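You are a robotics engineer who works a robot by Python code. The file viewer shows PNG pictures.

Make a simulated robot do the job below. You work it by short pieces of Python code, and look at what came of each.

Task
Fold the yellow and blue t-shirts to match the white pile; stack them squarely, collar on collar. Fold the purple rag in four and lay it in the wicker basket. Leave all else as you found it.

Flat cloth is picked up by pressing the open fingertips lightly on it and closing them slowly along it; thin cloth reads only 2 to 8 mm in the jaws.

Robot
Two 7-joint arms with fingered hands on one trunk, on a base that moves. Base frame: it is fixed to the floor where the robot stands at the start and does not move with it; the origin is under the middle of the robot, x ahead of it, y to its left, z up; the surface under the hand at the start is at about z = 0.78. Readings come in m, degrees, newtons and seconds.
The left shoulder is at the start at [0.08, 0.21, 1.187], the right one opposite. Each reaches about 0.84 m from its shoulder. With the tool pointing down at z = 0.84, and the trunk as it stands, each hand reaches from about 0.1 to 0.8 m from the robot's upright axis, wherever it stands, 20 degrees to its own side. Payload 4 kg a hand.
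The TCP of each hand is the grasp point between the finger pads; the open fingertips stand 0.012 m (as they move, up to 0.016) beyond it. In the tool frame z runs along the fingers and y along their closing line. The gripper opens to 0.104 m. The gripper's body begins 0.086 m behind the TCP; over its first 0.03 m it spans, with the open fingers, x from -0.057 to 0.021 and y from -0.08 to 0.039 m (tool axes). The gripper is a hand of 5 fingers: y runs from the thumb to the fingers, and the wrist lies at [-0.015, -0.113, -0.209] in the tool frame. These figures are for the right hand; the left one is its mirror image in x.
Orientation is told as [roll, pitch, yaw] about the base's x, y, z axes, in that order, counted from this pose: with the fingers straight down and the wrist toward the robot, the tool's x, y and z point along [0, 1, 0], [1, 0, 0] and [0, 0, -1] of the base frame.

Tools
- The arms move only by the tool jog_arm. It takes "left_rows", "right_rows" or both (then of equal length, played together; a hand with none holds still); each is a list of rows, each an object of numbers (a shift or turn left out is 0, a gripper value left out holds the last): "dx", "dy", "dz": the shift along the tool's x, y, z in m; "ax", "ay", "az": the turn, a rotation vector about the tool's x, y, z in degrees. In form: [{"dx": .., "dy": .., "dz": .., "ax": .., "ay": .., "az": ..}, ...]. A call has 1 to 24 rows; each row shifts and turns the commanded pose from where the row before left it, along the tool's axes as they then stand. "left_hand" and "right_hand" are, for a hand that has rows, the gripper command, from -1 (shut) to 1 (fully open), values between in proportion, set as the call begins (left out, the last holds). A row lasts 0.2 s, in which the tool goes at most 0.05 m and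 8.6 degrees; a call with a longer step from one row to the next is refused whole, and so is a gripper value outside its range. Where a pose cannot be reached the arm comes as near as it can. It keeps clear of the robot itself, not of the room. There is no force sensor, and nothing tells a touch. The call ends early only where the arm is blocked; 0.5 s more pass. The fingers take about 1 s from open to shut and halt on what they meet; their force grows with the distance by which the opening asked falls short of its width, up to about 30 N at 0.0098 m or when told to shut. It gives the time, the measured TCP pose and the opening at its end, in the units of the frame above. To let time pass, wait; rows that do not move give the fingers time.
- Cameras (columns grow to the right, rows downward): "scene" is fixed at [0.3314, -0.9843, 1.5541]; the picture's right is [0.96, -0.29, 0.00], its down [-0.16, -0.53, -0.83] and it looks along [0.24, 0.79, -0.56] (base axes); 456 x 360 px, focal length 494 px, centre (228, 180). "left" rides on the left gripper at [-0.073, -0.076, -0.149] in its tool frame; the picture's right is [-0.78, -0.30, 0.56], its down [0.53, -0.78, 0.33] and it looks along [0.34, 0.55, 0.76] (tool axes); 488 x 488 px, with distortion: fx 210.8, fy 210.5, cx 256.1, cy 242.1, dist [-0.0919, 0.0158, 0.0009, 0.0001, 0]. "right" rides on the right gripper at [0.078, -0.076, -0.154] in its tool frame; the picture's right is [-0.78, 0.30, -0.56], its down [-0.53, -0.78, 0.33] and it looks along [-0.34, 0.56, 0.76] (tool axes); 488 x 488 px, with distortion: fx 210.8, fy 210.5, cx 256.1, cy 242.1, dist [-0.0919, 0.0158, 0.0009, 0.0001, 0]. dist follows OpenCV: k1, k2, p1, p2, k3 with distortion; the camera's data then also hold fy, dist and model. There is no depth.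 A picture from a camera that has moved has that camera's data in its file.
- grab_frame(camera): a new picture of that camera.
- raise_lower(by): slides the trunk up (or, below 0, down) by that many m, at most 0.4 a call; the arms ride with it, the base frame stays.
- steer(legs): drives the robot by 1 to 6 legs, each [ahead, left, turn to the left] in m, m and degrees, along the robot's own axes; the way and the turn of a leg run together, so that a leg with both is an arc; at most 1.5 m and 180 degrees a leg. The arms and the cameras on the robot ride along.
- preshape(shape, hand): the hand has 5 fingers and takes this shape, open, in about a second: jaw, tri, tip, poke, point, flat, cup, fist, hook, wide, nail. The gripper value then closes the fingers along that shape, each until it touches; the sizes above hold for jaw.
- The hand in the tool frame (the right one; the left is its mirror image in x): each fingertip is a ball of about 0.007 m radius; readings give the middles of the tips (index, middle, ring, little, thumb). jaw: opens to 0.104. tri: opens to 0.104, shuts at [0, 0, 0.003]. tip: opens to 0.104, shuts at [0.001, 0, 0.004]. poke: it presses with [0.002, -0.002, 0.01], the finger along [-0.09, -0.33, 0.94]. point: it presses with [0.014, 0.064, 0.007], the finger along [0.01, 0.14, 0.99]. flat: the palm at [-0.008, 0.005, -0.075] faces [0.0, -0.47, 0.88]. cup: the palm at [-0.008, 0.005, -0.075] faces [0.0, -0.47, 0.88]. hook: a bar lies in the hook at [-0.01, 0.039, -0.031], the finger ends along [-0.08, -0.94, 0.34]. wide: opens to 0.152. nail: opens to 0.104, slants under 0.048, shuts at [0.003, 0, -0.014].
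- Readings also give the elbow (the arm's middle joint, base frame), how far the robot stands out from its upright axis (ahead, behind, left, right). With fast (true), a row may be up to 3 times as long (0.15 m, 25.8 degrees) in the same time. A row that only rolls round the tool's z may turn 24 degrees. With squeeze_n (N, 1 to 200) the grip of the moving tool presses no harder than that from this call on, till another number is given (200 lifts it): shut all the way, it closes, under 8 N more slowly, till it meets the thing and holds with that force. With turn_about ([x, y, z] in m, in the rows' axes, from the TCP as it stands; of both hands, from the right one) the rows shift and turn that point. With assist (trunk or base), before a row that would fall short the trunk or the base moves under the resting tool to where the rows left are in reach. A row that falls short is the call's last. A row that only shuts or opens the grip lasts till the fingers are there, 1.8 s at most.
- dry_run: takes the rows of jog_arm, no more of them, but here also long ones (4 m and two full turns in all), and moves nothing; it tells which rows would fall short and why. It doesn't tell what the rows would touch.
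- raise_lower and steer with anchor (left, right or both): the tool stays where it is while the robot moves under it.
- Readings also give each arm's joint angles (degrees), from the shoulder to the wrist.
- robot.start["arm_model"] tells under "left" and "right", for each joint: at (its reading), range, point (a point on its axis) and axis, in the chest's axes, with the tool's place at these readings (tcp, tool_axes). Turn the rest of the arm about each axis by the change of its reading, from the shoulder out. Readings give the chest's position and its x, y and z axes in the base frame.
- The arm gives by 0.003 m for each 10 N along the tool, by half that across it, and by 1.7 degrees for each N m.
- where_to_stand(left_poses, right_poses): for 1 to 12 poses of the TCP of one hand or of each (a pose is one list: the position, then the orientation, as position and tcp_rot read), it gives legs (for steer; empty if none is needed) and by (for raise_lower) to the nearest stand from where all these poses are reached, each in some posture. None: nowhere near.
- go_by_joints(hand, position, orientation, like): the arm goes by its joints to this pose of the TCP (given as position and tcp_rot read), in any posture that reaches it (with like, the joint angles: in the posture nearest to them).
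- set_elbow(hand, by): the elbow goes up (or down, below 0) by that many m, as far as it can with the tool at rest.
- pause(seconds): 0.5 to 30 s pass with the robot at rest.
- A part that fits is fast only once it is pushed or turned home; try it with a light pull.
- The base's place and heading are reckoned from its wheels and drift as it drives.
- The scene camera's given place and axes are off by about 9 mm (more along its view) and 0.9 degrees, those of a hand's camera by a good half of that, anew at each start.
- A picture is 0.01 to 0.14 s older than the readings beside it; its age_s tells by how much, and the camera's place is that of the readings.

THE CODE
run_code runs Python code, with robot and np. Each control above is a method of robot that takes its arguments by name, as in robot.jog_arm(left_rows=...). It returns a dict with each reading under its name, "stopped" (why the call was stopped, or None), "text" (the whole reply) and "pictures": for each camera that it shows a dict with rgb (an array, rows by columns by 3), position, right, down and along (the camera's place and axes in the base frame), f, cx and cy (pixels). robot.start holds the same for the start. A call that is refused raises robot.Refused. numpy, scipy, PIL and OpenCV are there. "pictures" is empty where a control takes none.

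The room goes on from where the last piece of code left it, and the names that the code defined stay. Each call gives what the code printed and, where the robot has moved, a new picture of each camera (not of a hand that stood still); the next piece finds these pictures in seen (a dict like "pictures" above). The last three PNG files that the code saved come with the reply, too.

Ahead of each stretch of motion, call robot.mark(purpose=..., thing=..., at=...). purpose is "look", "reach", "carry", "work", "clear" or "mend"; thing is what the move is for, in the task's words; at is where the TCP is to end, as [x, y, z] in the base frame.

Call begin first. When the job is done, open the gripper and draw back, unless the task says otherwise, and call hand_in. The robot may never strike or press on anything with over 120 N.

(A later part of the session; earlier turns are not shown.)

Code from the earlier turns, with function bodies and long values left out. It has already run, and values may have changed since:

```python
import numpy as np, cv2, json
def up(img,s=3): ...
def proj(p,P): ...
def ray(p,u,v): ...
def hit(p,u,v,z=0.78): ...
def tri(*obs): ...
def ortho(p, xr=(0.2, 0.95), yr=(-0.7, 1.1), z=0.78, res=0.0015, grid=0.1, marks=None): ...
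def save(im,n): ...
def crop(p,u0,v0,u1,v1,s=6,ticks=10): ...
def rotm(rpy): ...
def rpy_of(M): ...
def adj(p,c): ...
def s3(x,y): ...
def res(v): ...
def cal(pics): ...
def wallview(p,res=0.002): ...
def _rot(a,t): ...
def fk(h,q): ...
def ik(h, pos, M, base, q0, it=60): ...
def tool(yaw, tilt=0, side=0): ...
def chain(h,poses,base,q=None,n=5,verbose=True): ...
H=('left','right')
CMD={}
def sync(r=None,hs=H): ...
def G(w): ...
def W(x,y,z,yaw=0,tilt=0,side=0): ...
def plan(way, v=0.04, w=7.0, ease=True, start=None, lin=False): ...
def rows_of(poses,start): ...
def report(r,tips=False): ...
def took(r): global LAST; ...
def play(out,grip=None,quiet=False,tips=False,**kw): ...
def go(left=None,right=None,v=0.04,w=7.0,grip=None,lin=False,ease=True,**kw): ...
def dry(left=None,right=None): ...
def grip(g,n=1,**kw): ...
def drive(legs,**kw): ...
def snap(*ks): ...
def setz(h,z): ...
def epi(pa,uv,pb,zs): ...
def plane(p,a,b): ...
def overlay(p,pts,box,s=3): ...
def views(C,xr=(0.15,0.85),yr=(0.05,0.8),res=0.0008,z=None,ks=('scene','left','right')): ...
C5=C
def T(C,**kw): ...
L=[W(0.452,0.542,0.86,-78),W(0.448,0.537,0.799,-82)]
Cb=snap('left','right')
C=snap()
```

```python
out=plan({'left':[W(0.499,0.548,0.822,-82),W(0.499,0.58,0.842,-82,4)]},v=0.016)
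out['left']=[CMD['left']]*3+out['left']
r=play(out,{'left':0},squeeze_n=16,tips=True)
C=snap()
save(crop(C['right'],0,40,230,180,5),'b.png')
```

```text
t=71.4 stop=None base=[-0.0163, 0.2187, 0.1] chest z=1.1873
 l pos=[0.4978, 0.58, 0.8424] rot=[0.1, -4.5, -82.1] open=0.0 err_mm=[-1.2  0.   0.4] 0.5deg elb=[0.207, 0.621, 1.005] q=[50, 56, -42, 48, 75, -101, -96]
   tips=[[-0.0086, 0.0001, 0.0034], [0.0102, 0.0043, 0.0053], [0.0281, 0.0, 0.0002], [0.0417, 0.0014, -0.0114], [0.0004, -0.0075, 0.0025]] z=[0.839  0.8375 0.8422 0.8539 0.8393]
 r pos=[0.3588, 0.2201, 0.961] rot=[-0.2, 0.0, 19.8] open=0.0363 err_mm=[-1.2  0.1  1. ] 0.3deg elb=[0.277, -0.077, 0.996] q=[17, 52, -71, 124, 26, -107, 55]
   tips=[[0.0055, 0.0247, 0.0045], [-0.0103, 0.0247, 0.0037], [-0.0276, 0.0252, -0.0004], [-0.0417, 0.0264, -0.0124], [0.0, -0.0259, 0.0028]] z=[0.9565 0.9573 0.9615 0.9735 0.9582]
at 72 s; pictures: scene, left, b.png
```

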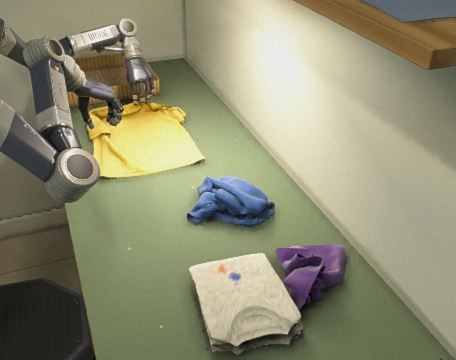

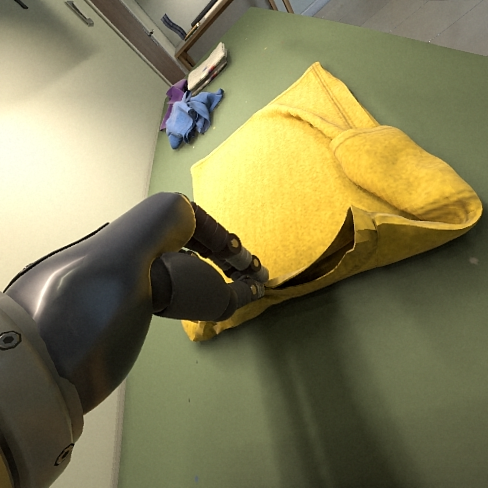

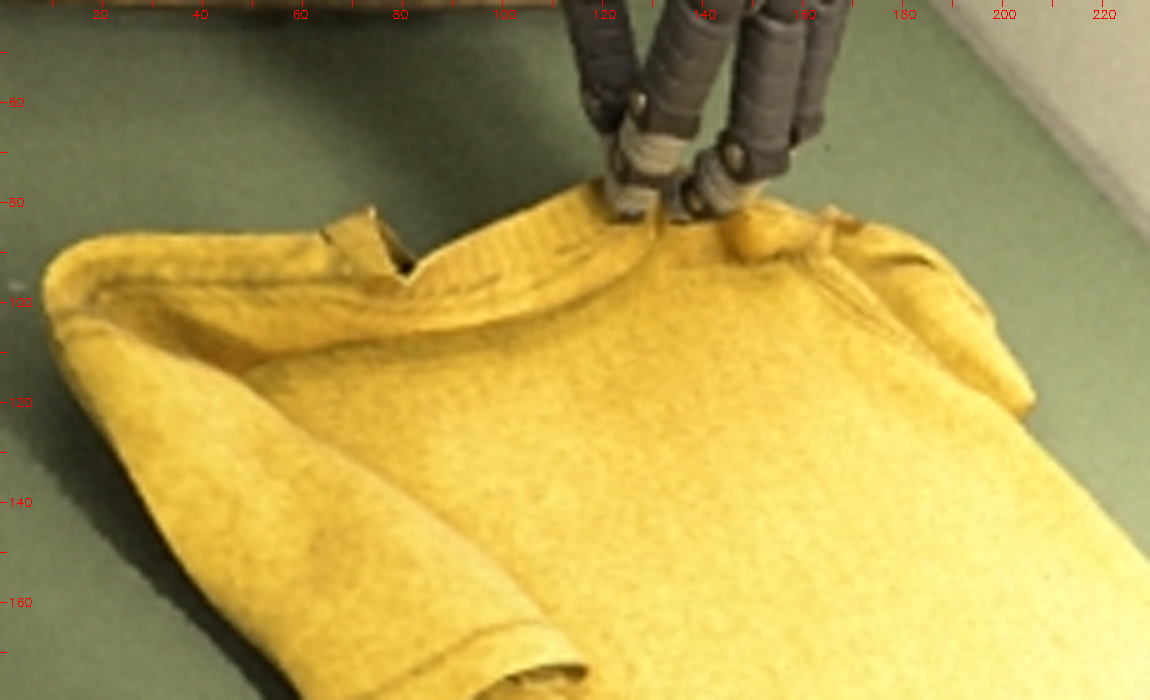

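```python
go([W(0.501,0.615,0.826,-80,6),W(0.503,0.64,0.80,-78,6)],None,v=0.016,quiet=True)
robot.mark(purpose='clear',thing='yellow t-shirt collar',at=[0.6,0.57,0.9])
grip({'left':0.025},quiet=True)
r=go([W(0.507,0.652,0.83,-76,6),W(0.55,0.60,0.90,-45,3)],None,v=[0.02,0.035],w=8)
C=snap(); views(C,ks=('left','right'))
save(crop(C['right'],0,40,230,230,5),'b.png')
```

```text
t=76.6 stop=None base=[-0.0162, 0.2187, 0.1] chest z=1.1868
 l pos=[0.5488, 0.5993, 0.9004] rot=[-0.1, -3.2, -44.8] open=0.0248 err_mm=[-1.2 -0.7  0.4] 0.3deg elb=[0.195, 0.625, 1.001] q=[53, 55, -39, 62, 67, -86, -58]
 r pos=[0.3589, 0.2202, 0.9611] rot=[-0.2, 0.0, 19.8] open=0.0363 err_mm=[-1.1  0.2  1.1] 0.3deg elb=[0.277, -0.076, 0.996] q=[17, 52, -71, 124, 27, -107, 55]
at 77 s; pictures: scene, left, v_left.png, v_right.png, b.png
```

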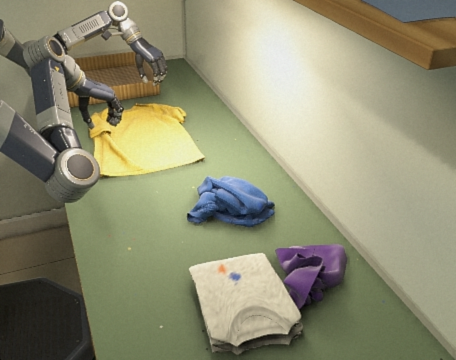

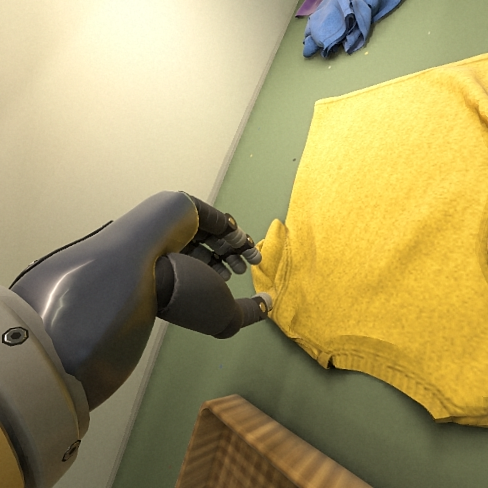

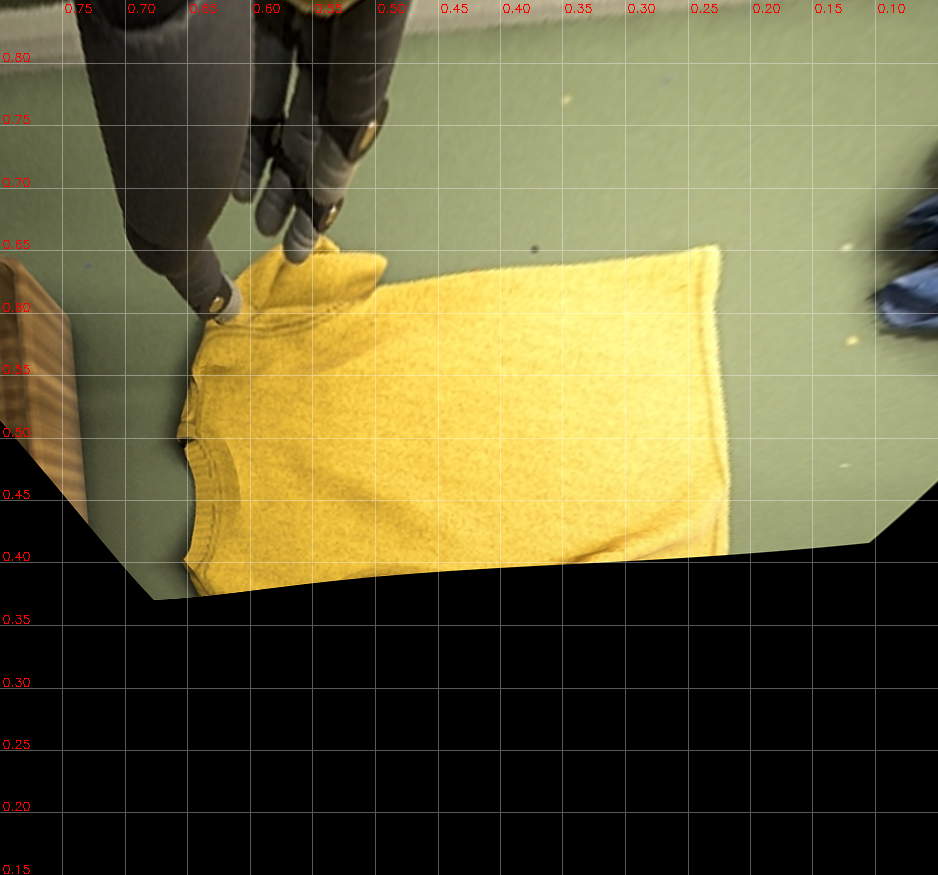

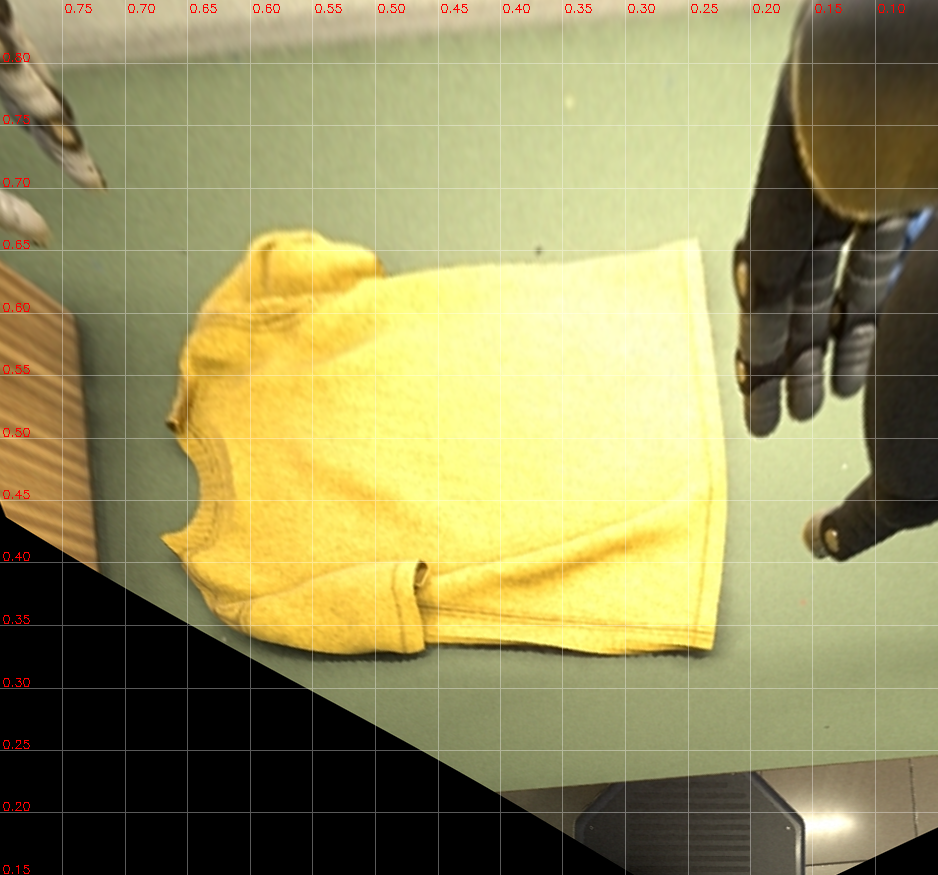

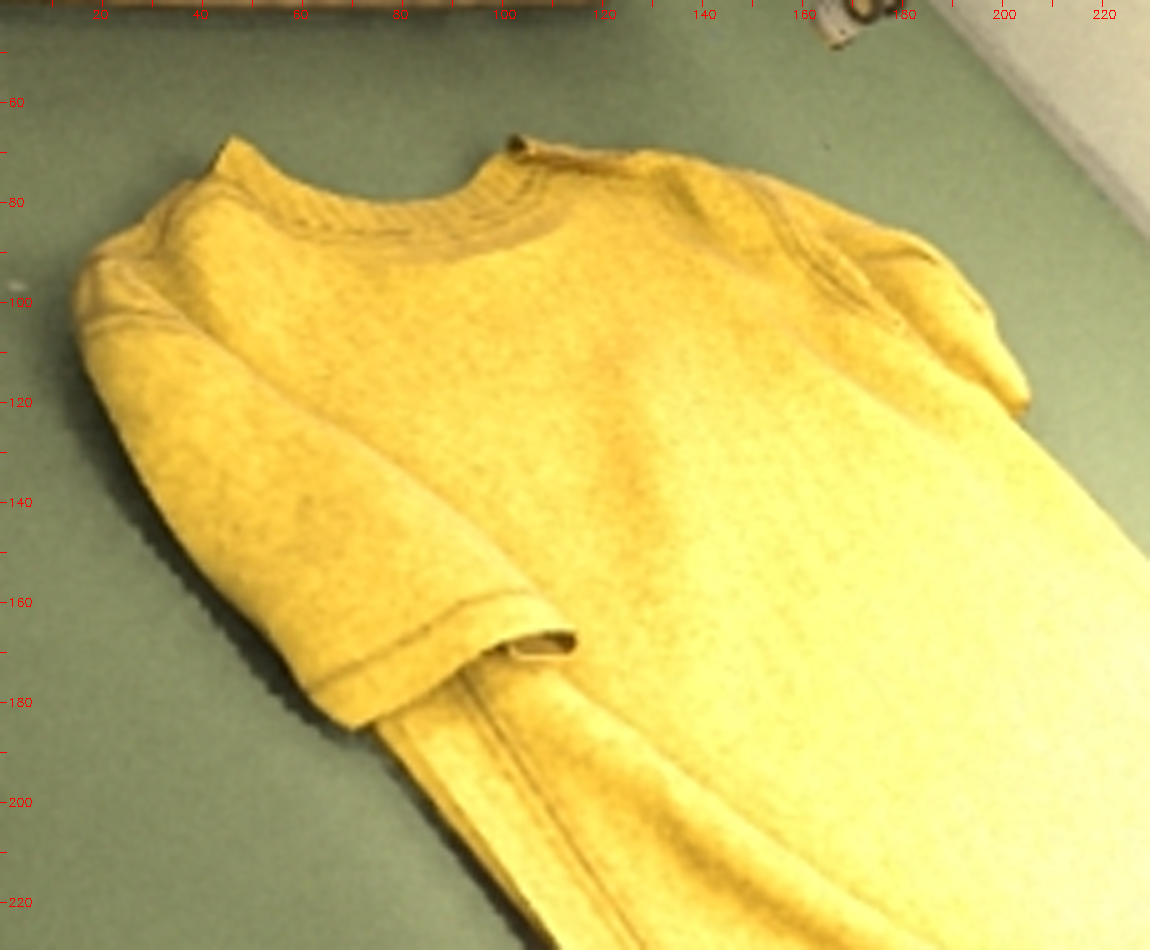

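```python
C6=C
print('near cuff top',T(C,r=(115,168),s=(109.5,132.5)))
robot.mark(purpose='mend',thing='yellow t-shirt sleeves',at=[0.65,0.55,0.793])
L=[W(0.61,0.565,0.875,-30),W(0.645,0.55,0.845,-20)]
Rr=[W(0.368,0.39,0.90,30),W(0.376,0.466,0.845,35)]
dry(L,Rr)
r=go(L,Rr,v=0.04,grip={'left':0.04,'right':0.036})
C=snap()
save(np.hstack([crop(C['left'],170,170,380,380,3),crop(C['right'],150,170,360,380,3)]),'a.png')
save(np.hstack([crop(C6['left'],230,200,330,340,6),crop(C['scene'],150,90,210,150,14)]),'b.png')
```

```text
near cuff top (array([0.3878, 0.447 , 0.806 ]), [0.004, 0.004])
every row is in reach
left fingertips at the last pose, as now bent (base frame): [[0.66, 0.537, 0.841], [0.666, 0.553, 0.841], [0.672, 0.569, 0.845], [0.679, 0.582, 0.857], [0.625, 0.556, 0.842]]
right fingertips at the last pose, as now bent (base frame): [[0.392, 0.485, 0.841], [0.402, 0.471, 0.841], [0.411, 0.458, 0.845], [0.421, 0.447, 0.857], [0.354, 0.451, 0.842]]
t=78.7 stop=None base=[-0.0162, 0.2187, 0.1] chest z=1.1875
 l pos=[0.6435, 0.5493, 0.8455] rot=[-0.2, -0.1, -20.3] open=0.0385 err_mm=[-1.5 -0.7  0.5] 0.4deg elb=[0.244, 0.583, 1.003] q=[37, 55, -41, 51, 50, -64, -29]
 r pos=[0.3745, 0.466, 0.8452] rot=[-0.5, 0.1, 35.0] open=0.0363 err_mm=[-1.5  0.   0.2] 0.5deg elb=[0.295, 0.091, 1.017] q=[-24, 56, -71, 73, 22, -74, 56]
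at 79 s; pictures: scene, right, left, a.png, b.png
```

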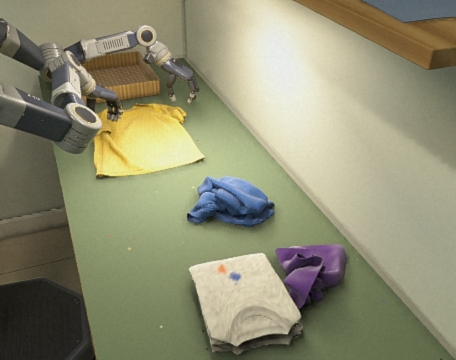

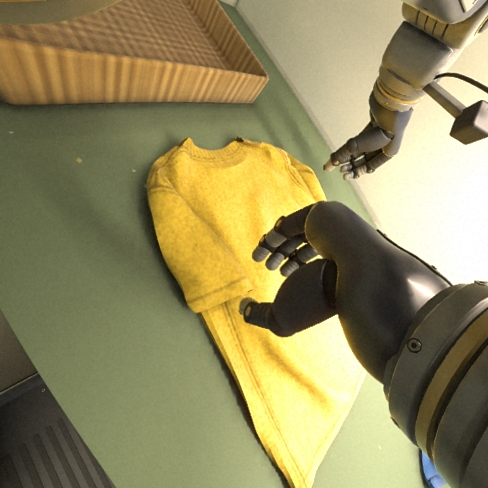

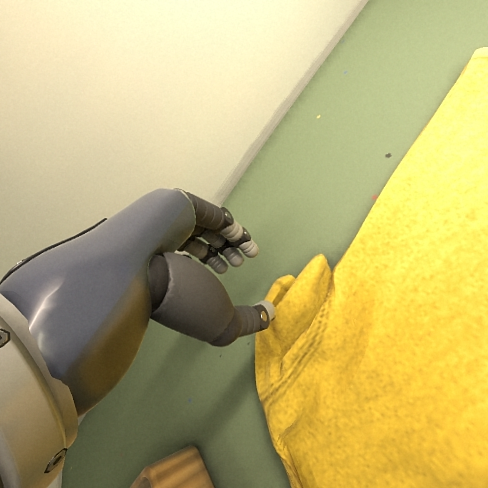

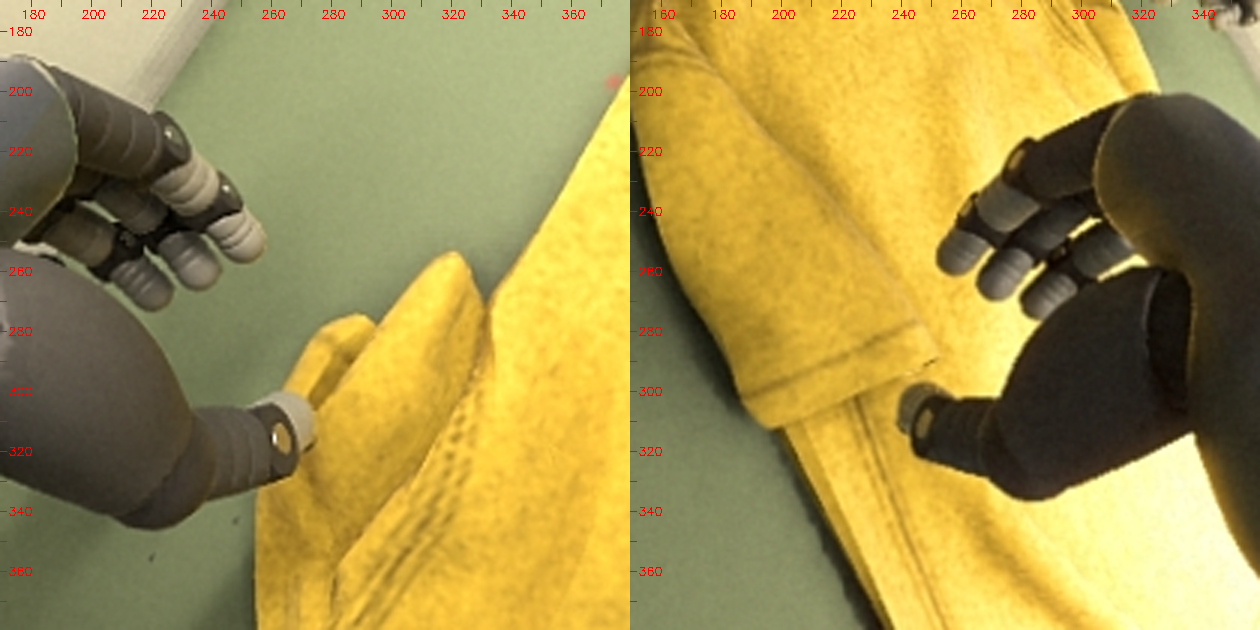

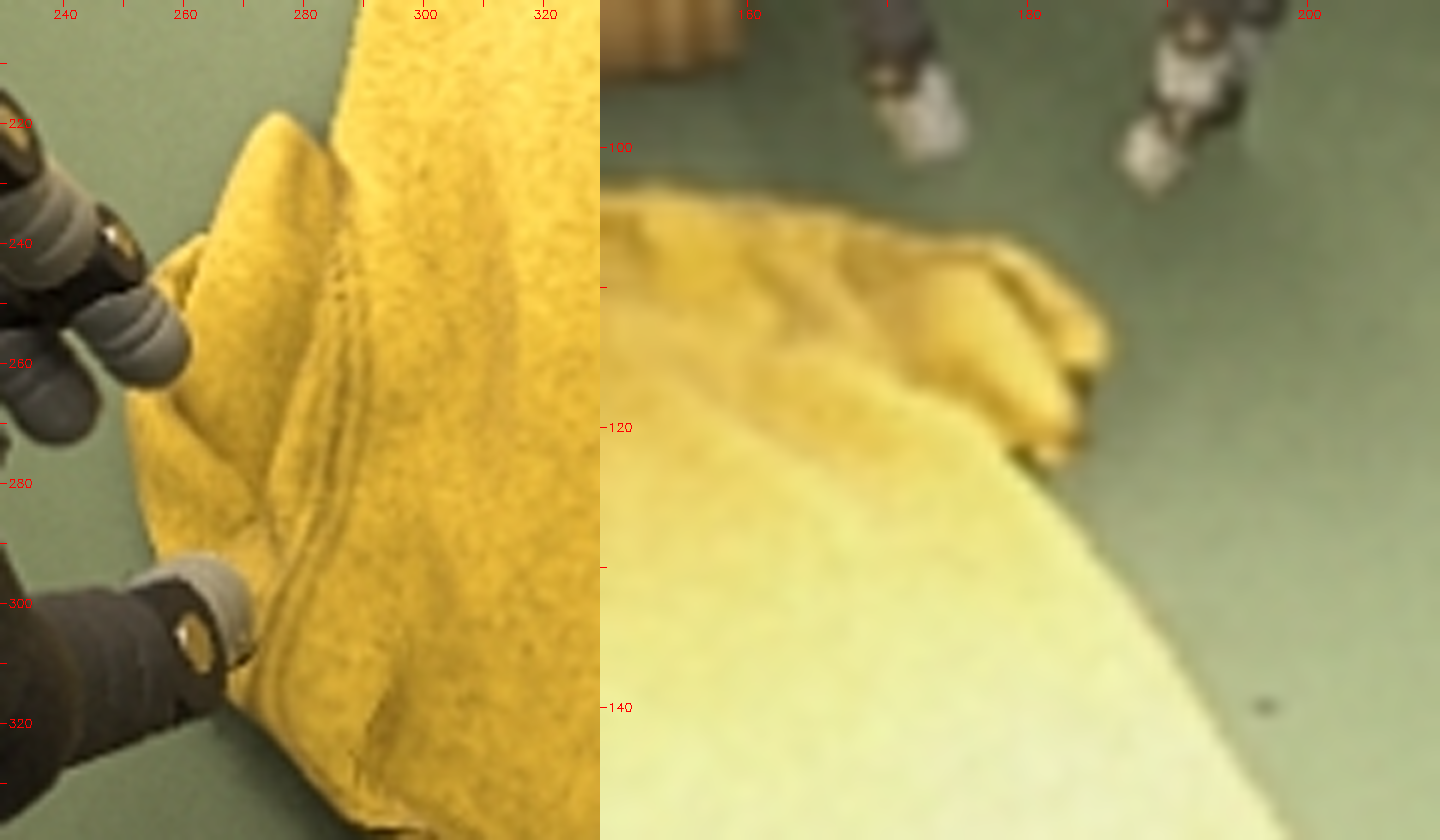

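```python
C7=C
print('cuff top',tri((C7['right'],252,289.5),(C6['right'],115,167),(C7['scene'],109.5,132.5)))
print('cuff low',tri((C7['right'],196,312),(C6['right'],70,185)))
print('ridge end',tri((C7['left'],290,274.5),(C6['left'],263,238.5),(C5['left'],291,243),(C7['scene'],184.5,115)))
print('lump end',tri((C7['left'],319,253),(C6['left'],275.5,218),(C7['scene'],183,120.5)))
save(np.hstack([ortho(C7['left'],z=0.795,xr=(0.56,0.72),yr=(0.46,0.66),res=0.0003,grid=0.02),ortho(C7['right'],z=0.803,xr=(0.29,0.45),yr=(0.40,0.6),res=0.0003,grid=0.02)[:534]]),'a.png')
```

```text
cuff top (array([0.38975111, 0.44983471, 0.80551231]), [0.0029, 0.0032, 0.0061])
cuff low (array([0.33169406, 0.45996978, 0.78876077]), [0.0006, 0.0006])
ridge end (array([0.64616387, 0.53101739, 0.79225128]), [0.0005, 0.0008, 0.002, 0.001])
lump end (array([0.63473745, 0.49417882, 0.79248039]), [0.0022, 0.0015, 0.0034])
at 79 s; pictures: a.png
```

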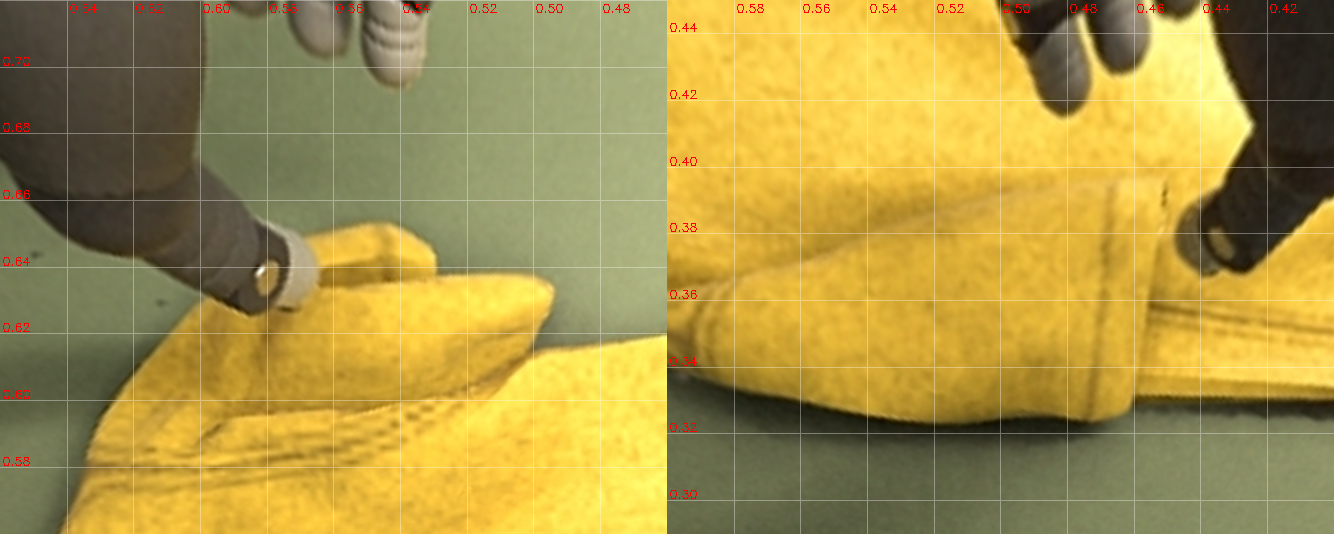

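```python
go([W(0.653,0.547,0.7925,-10)],[W(0.387,0.477,0.801,20)],v=0.018,grip={'left':0.025},quiet=True)
Cb=snap('left','right')
r=grip({'left':0,'right':0},n=6,squeeze_n=16,tips=True)
C=snap()
save(np.vstack([np.hstack([crop(c[k],170,190,360,370,3) for c in (Cb,C)]) for k in H]),'a.png')
```

```text
t=82.3 stop=None base=[-0.0162, 0.2187, 0.1] chest z=1.1865
 l pos=[0.6515, 0.5466, 0.7929] rot=[-0.2, 0.2, -10.4] open=0.0 err_mm=[-1.5 -0.4  0.4] 0.5deg elb=[0.241, 0.57, 0.989] q=[35, 52, -44, 47, 44, -54, -18]
   tips=[[-0.0054, 0.0042, 0.0051], [0.0109, -0.0007, 0.0047], [0.0271, 0.0001, 0.0018], [0.0428, 0.003, -0.0112], [0.0018, -0.0013, 0.0018]] z=[0.7878 0.7882 0.791  0.8039 0.7911]
 r pos=[0.3859, 0.4765, 0.8015] rot=[-0.4, -0.1, 20.2] open=0.0 err_mm=[-1.1 -0.5  0.5] 0.5deg elb=[0.276, 0.122, 1.009] q=[-32, 55, -69, 60, 15, -74, 71]
   tips=[[0.0036, 0.0048, 0.0053], [-0.0106, -0.0001, 0.004], [-0.0276, -0.0009, 0.0013], [-0.0423, 0.0025, -0.0126], [-0.0015, -0.0097, 0.0031]] z=[0.7962 0.7976 0.8004 0.8144 0.7984]
at 82 s; pictures: scene, right, left, a.png
```

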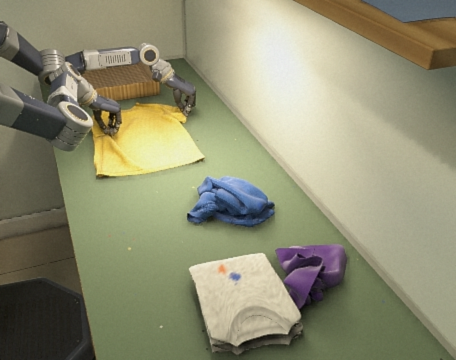

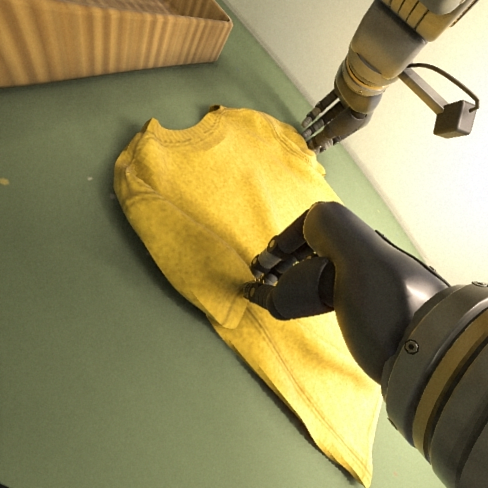

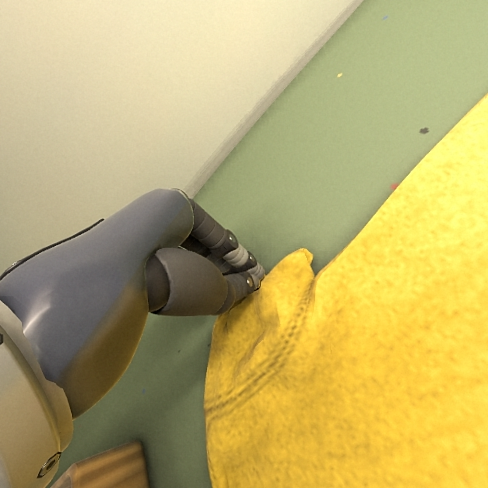

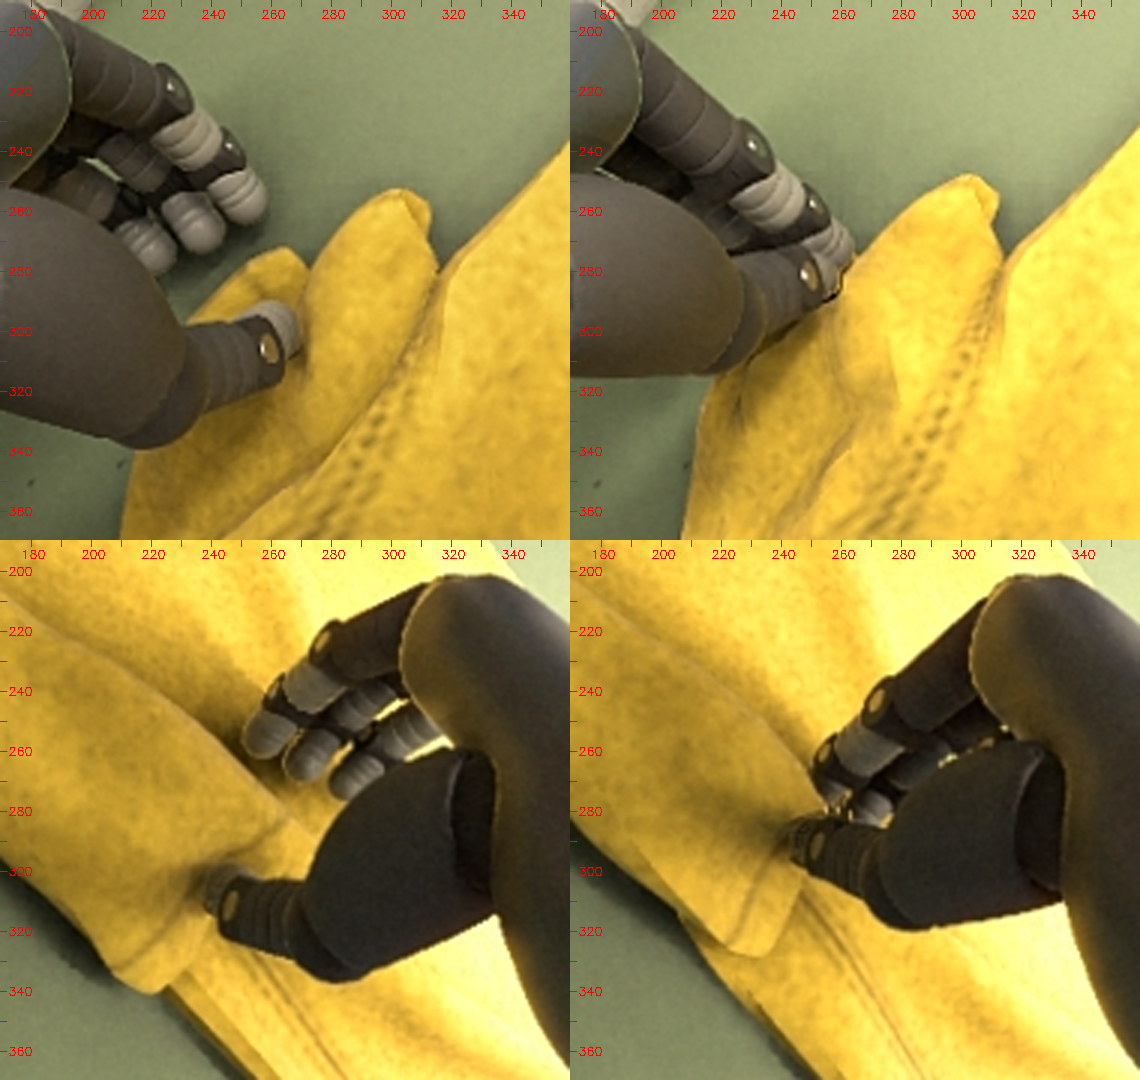

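```python
r=go([W(0.658,0.55,0.815,-10,3),W(0.672,0.56,0.835,-10,8)],[W(0.372,0.482,0.835,25),W(0.33,0.50,0.868,33)],v=0.02,tips=True)
C=snap()
save(crop(C['scene'],60,70,230,190,6),'a.png')
```

```text
t=84.0 stop=None base=[-0.0163, 0.2187, 0.1] chest z=1.1875
 l pos=[0.6706, 0.5596, 0.8355] rot=[-0.5, -8.0, -10.0] open=0.0 err_mm=[-1.4 -0.4  0.5] 0.5deg elb=[0.234, 0.577, 0.989] q=[37, 52, -41, 52, 46, -51, -21]
   tips=[[-0.007, 0.0068, 0.0045], [0.0109, 0.0019, 0.0029], [0.0278, 0.004, 0.0007], [0.0433, 0.0057, -0.0119], [0.0011, -0.0001, 0.002]] z=[0.8321 0.8328 0.8351 0.8477 0.8335]
 r pos=[0.3281, 0.4998, 0.8677] rot=[-0.1, 0.3, 33.0] open=0.0 err_mm=[-1.9 -0.2 -0.3] 0.3deg elb=[0.284, 0.132, 1.027] q=[-33, 59, -68, 71, 21, -81, 63]
   tips=[[0.0036, 0.0048, 0.0053], [-0.0106, -0.0001, 0.004], [-0.0276, -0.0009, 0.0013], [-0.0423, 0.0025, -0.0126], [-0.0011, -0.0098, 0.0048]] z=[0.8624 0.8637 0.8665 0.8804 0.863 ]
at 86 s; pictures: scene, right, left, a.png
```

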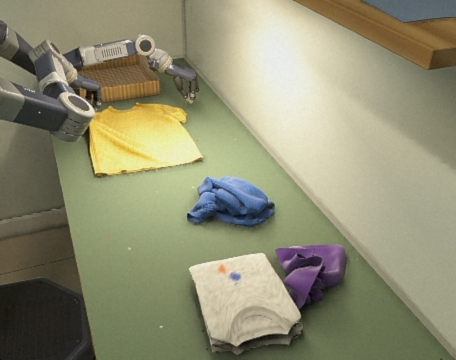

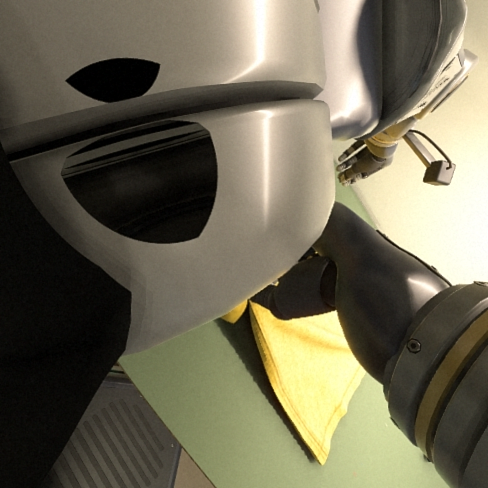

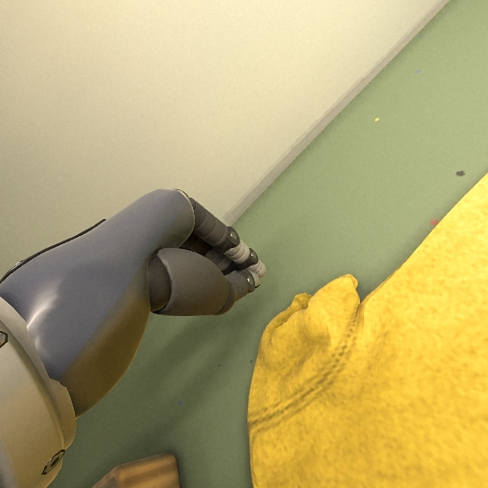

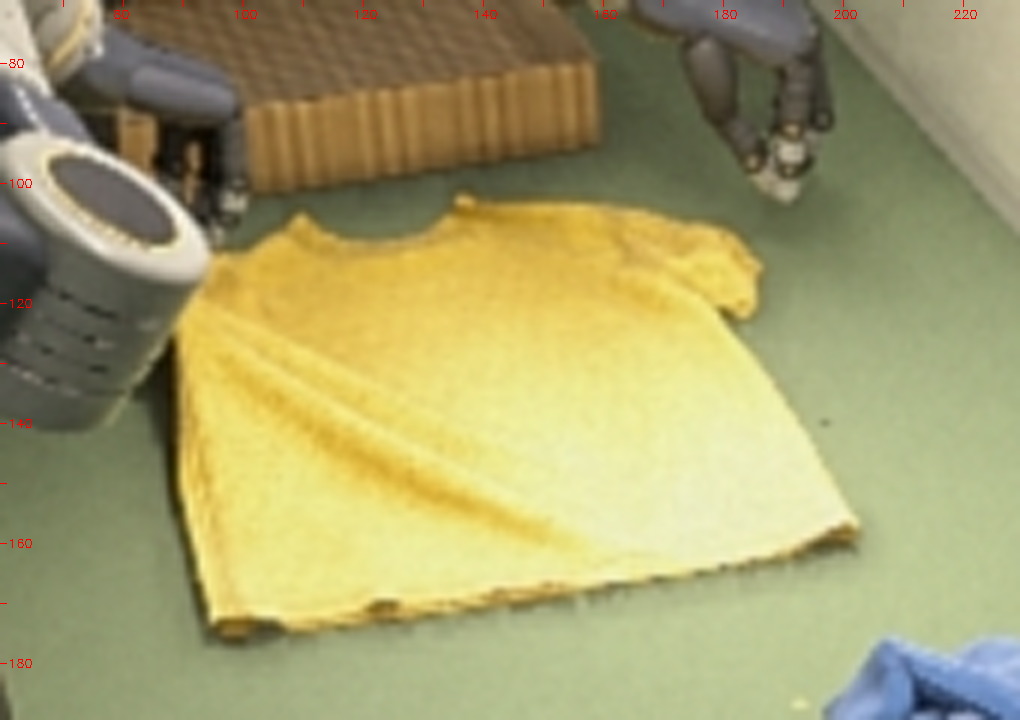

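```python
C8=C
save(crop(C['right'],190,260,380,488,4),'a.png')
save(crop(C['left'],230,250,400,450,5),'b.png')
save(ortho(C['left'],z=0.79,xr=(0.54,0.72),yr=(0.44,0.68),res=0.0003,grid=0.02),'c.png')
```

```text
at 86 s; pictures: a.png, b.png, c.png
```

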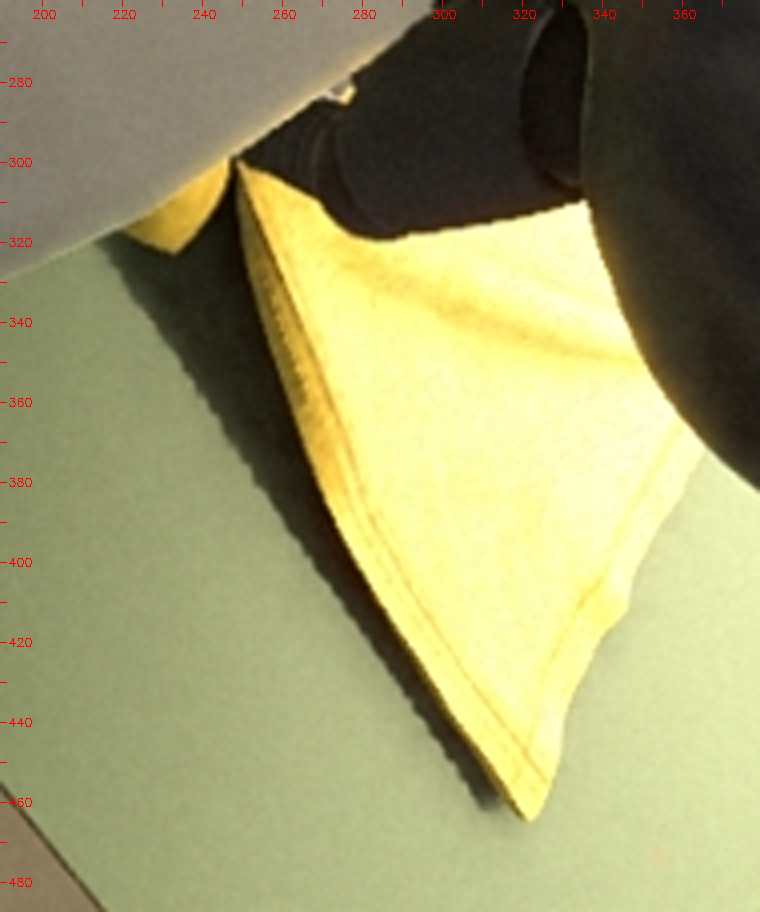

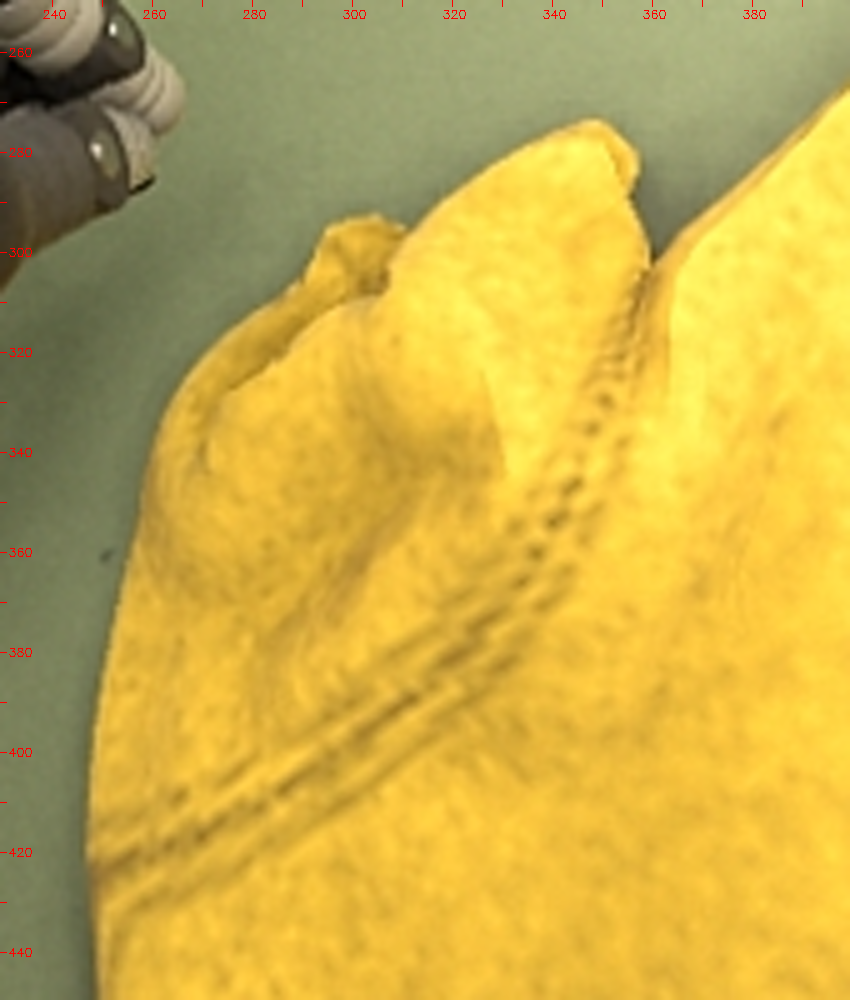

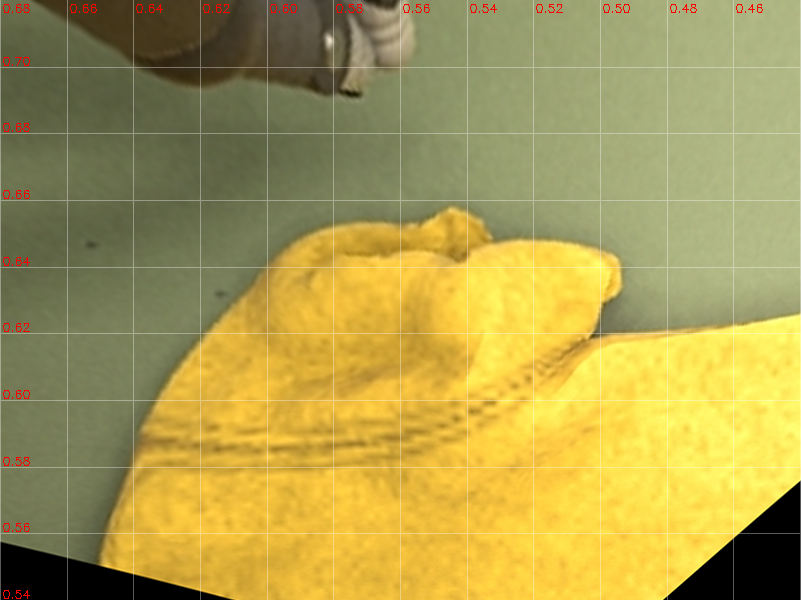

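```python
L=[W(0.652,0.552,0.82,-10,2),W(0.648,0.551,0.7905,-10,2)]
Rr=[W(0.322,0.485,0.835,48),W(0.318,0.472,0.803,58)]
r=go(L,Rr,v=0.018,grip={'left':0.045},tips=True)
C=snap()
save(crop(C['right'],100,100,400,400,3),'a.png')
save(crop(C['scene'],60,70,230,190,6),'b.png')
```

```text
t=89.9 stop=None base=[-0.0163, 0.2187, 0.1] chest z=1.1875
 l pos=[0.6466, 0.5507, 0.7938] rot=[-0.3, -2.1, -9.9] open=0.0448 err_mm=[-1.4 -0.3  3.3] 0.3deg elb=[0.229, 0.57, 0.98] q=[37, 49, -43, 50, 43, -53, -19]
   tips=[[-0.0057, 0.0286, 0.0041], [0.011, 0.0309, 0.0044], [0.0267, 0.0307, -0.0001], [0.0432, 0.0317, -0.0117], [0.0014, -0.0308, 0.0032]] z=[0.7908 0.7905 0.7949 0.8064 0.7895]
 r pos=[0.3166, 0.4714, 0.8036] rot=[-0.4, 0.0, 58.0] open=0.0 err_mm=[-1.4 -0.6  0.6] 0.4deg elb=[0.288, 0.067, 0.998] q=[-19, 52, -78, 76, 28, -60, 39]
   tips=[[0.0036, 0.0048, 0.0053], [-0.0106, -0.0001, 0.004], [-0.0276, -0.0009, 0.0013], [-0.0423, 0.0025, -0.0126], [0.0002, -0.0095, 0.0028]] z=[0.7983 0.7997 0.8025 0.8165 0.8008]
at 90 s; pictures: scene, right, left, a.png, b.png
```

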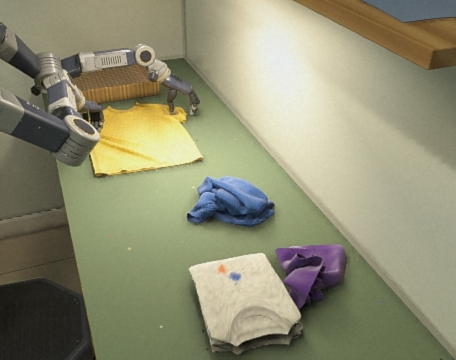

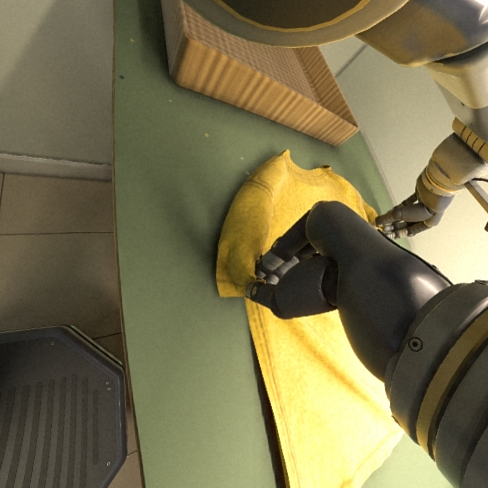

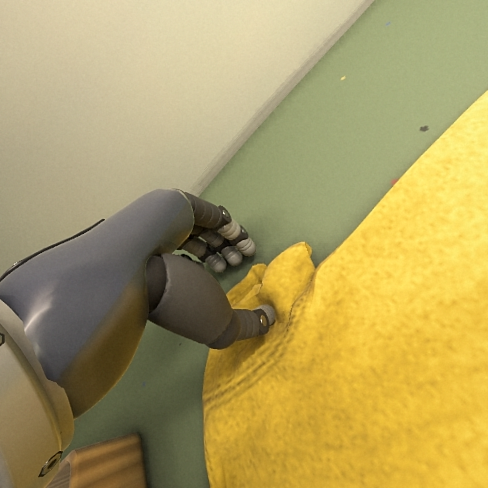

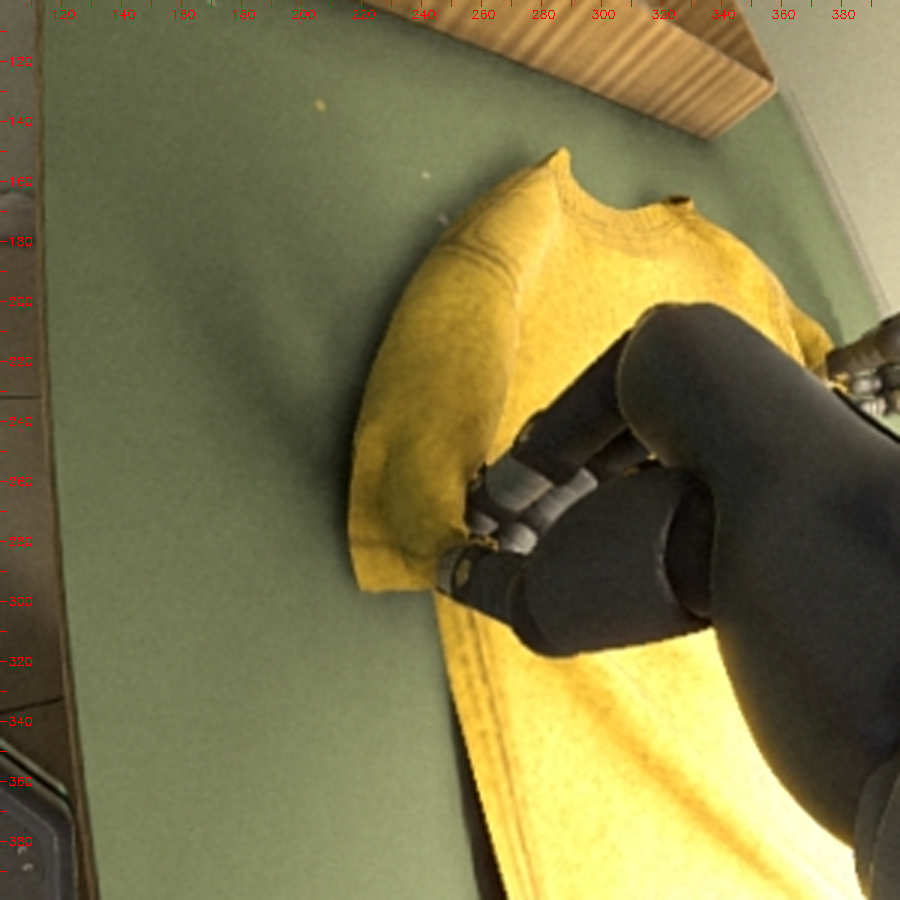

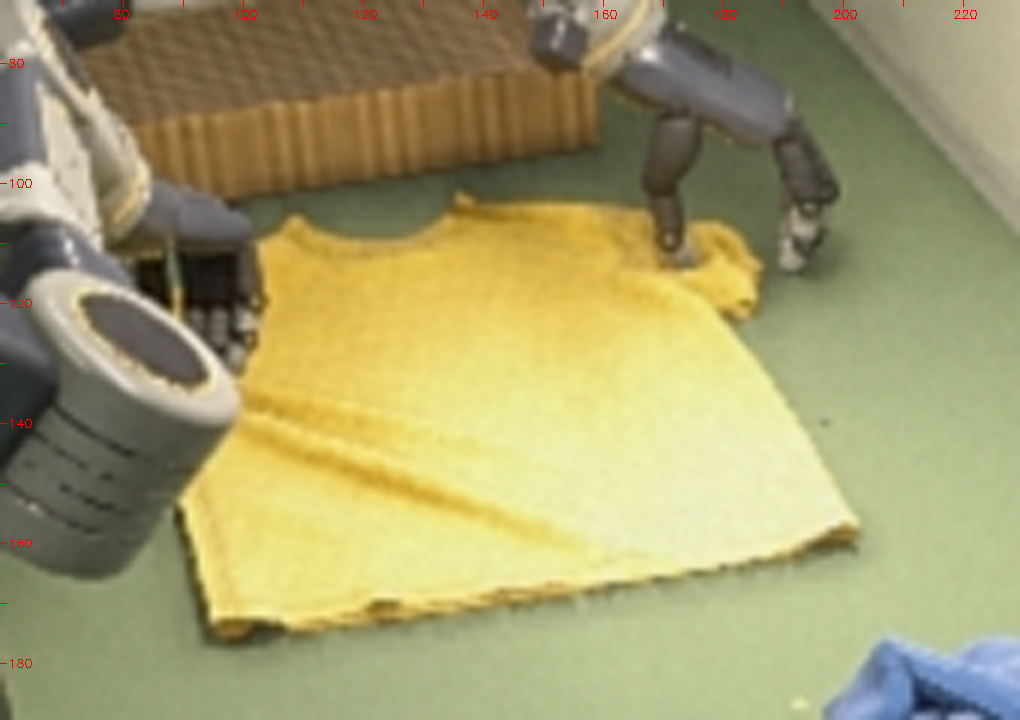

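```python
def pinch(hs,firm=16,n=5,relief=0.001):
    play({h:[CMD[h]]*n for h in hs},{h:0 for h in hs},squeeze_n=7,tips=True)
    return play({h:[setz(h,CMD[h][0][2]+relief)]*3 for h in hs},{h:0 for h in hs},squeeze_n=firm,tips=True)
pinch(['left'])
Cb=snap('left')
r=go([W(0.654,0.553,0.815,-10,4),W(0.664,0.558,0.84,-10,8)],None,v=0.02,tips=True)
C=snap()
save(np.hstack([crop(c['left'],170,190,380,420,3) for c in (Cb,C)]),'a.png')
save(crop(C['scene'],60,70,230,190,6),'b.png')
```

```text
t=92.0 stop=None base=[-0.0162, 0.2187, 0.1] chest z=1.1873
 l pos=[0.6463, 0.5508, 0.7933] rot=[-0.3, -1.9, -9.9] open=0.0081 err_mm=[-1.7 -0.2  2.8] 0.3deg elb=[0.229, 0.57, 0.98] q=[37, 49, -43, 50, 43, -53, -19]
   tips=[[-0.0063, 0.0012, 0.0035], [0.0115, -0.0017, 0.0037], [0.0282, 0.002, -0.0005], [0.0433, 0.0024, -0.0138], [0.001, -0.0296, 0.0029]] z=[0.7899 0.7895 0.7937 0.8069 0.7894]
 r pos=[0.3166, 0.4713, 0.8036] rot=[-0.3, 0.1, 57.9] open=0.0 err_mm=[-1.4 -0.7  0.6] 0.3deg elb=[0.288, 0.068, 0.998] q=[-19, 52, -78, 76, 28, -60, 39]
   tips=[[0.0036, 0.0048, 0.0053], [-0.0106, -0.0001, 0.004], [-0.0276, -0.0009, 0.0013], [-0.0423, 0.0025, -0.0126], [0.0002, -0.0095, 0.0028]] z=[0.7983 0.7997 0.8024 0.8164 0.8008]
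t=93.3 stop=None base=[-0.0162, 0.2187, -0.0] chest z=1.1873
 l pos=[0.6465, 0.5504, 0.7929] rot=[-0.4, -2.1, -10.0] open=0.0 err_mm=[-1.5 -0.6  1.4] 0.4deg elb=[0.228, 0.57, 0.979] q=[37, 49, -43, 50, 43, -53, -19]
   tips=[[-0.005, -0.0029, 0.0028], [0.0119, -0.0035, 0.0035], [0.0272, 0.0003, -0.0002], [0.0433, 0.0024, -0.0138], [-0.0004, -0.0183, 0.002]] z=[0.79   0.7892 0.7929 0.8065 0.7902]
 r pos=[0.3168, 0.4713, 0.8036] rot=[-0.3, 0.1, 57.9] open=0.0 err_mm=[-1.2 -0.7  0.6] 0.3deg elb=[0.288, 0.067, 0.998] q=[-19, 52, -78, 76, 28, -61, 39]
   tips=[[0.0036, 0.0048, 0.0053], [-0.0106, -0.0001, 0.004], [-0.0276, -0.0009, 0.0013], [-0.0423, 0.0025, -0.0126], [0.0002, -0.0095, 0.0028]] z=[0.7983 0.7997 0.8024 0.8164 0.8008]
t=95.0 stop=None base=[-0.0162, 0.2187, 0.1] chest z=1.1873
 l pos=[0.6625, 0.5574, 0.8406] rot=[-0.2, -8.1, -9.9] open=0.0 err_mm=[-1.5 -0.6  0.6] 0.2deg elb=[0.227, 0.576, 0.982] q=[38, 50, -40, 55, 44, -53, -20]
   tips=[[-0.0051, -0.0019, 0.003], [0.0119, -0.0035, 0.0035], [0.0272, 0.0003, -0.0002], [0.0433, 0.0024, -0.0138], [0.0003, -0.0179, 0.0016]] z=[0.8374 0.8366 0.8407 0.8545 0.8365]
 r pos=[0.3171, 0.4714, 0.8034] rot=[-0.3, 0.1, 57.9] open=0.0 err_mm=[-0.9 -0.6  0.4] 0.3deg elb=[0.288, 0.067, 0.998] q=[-19, 52, -78, 77, 27, -61, 39]
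   tips=[[0.0036, 0.0048, 0.0053], [-0.0106, -0.0001, 0.004], [-0.0276, -0.0009, 0.0013], [-0.0423, 0.0025, -0.0126], [0.0002, -0.0095, 0.0028]] z=[0.7981 0.7995 0.8022 0.8162 0.8006]
at 95 s; pictures: scene, left, a.png, b.png
```

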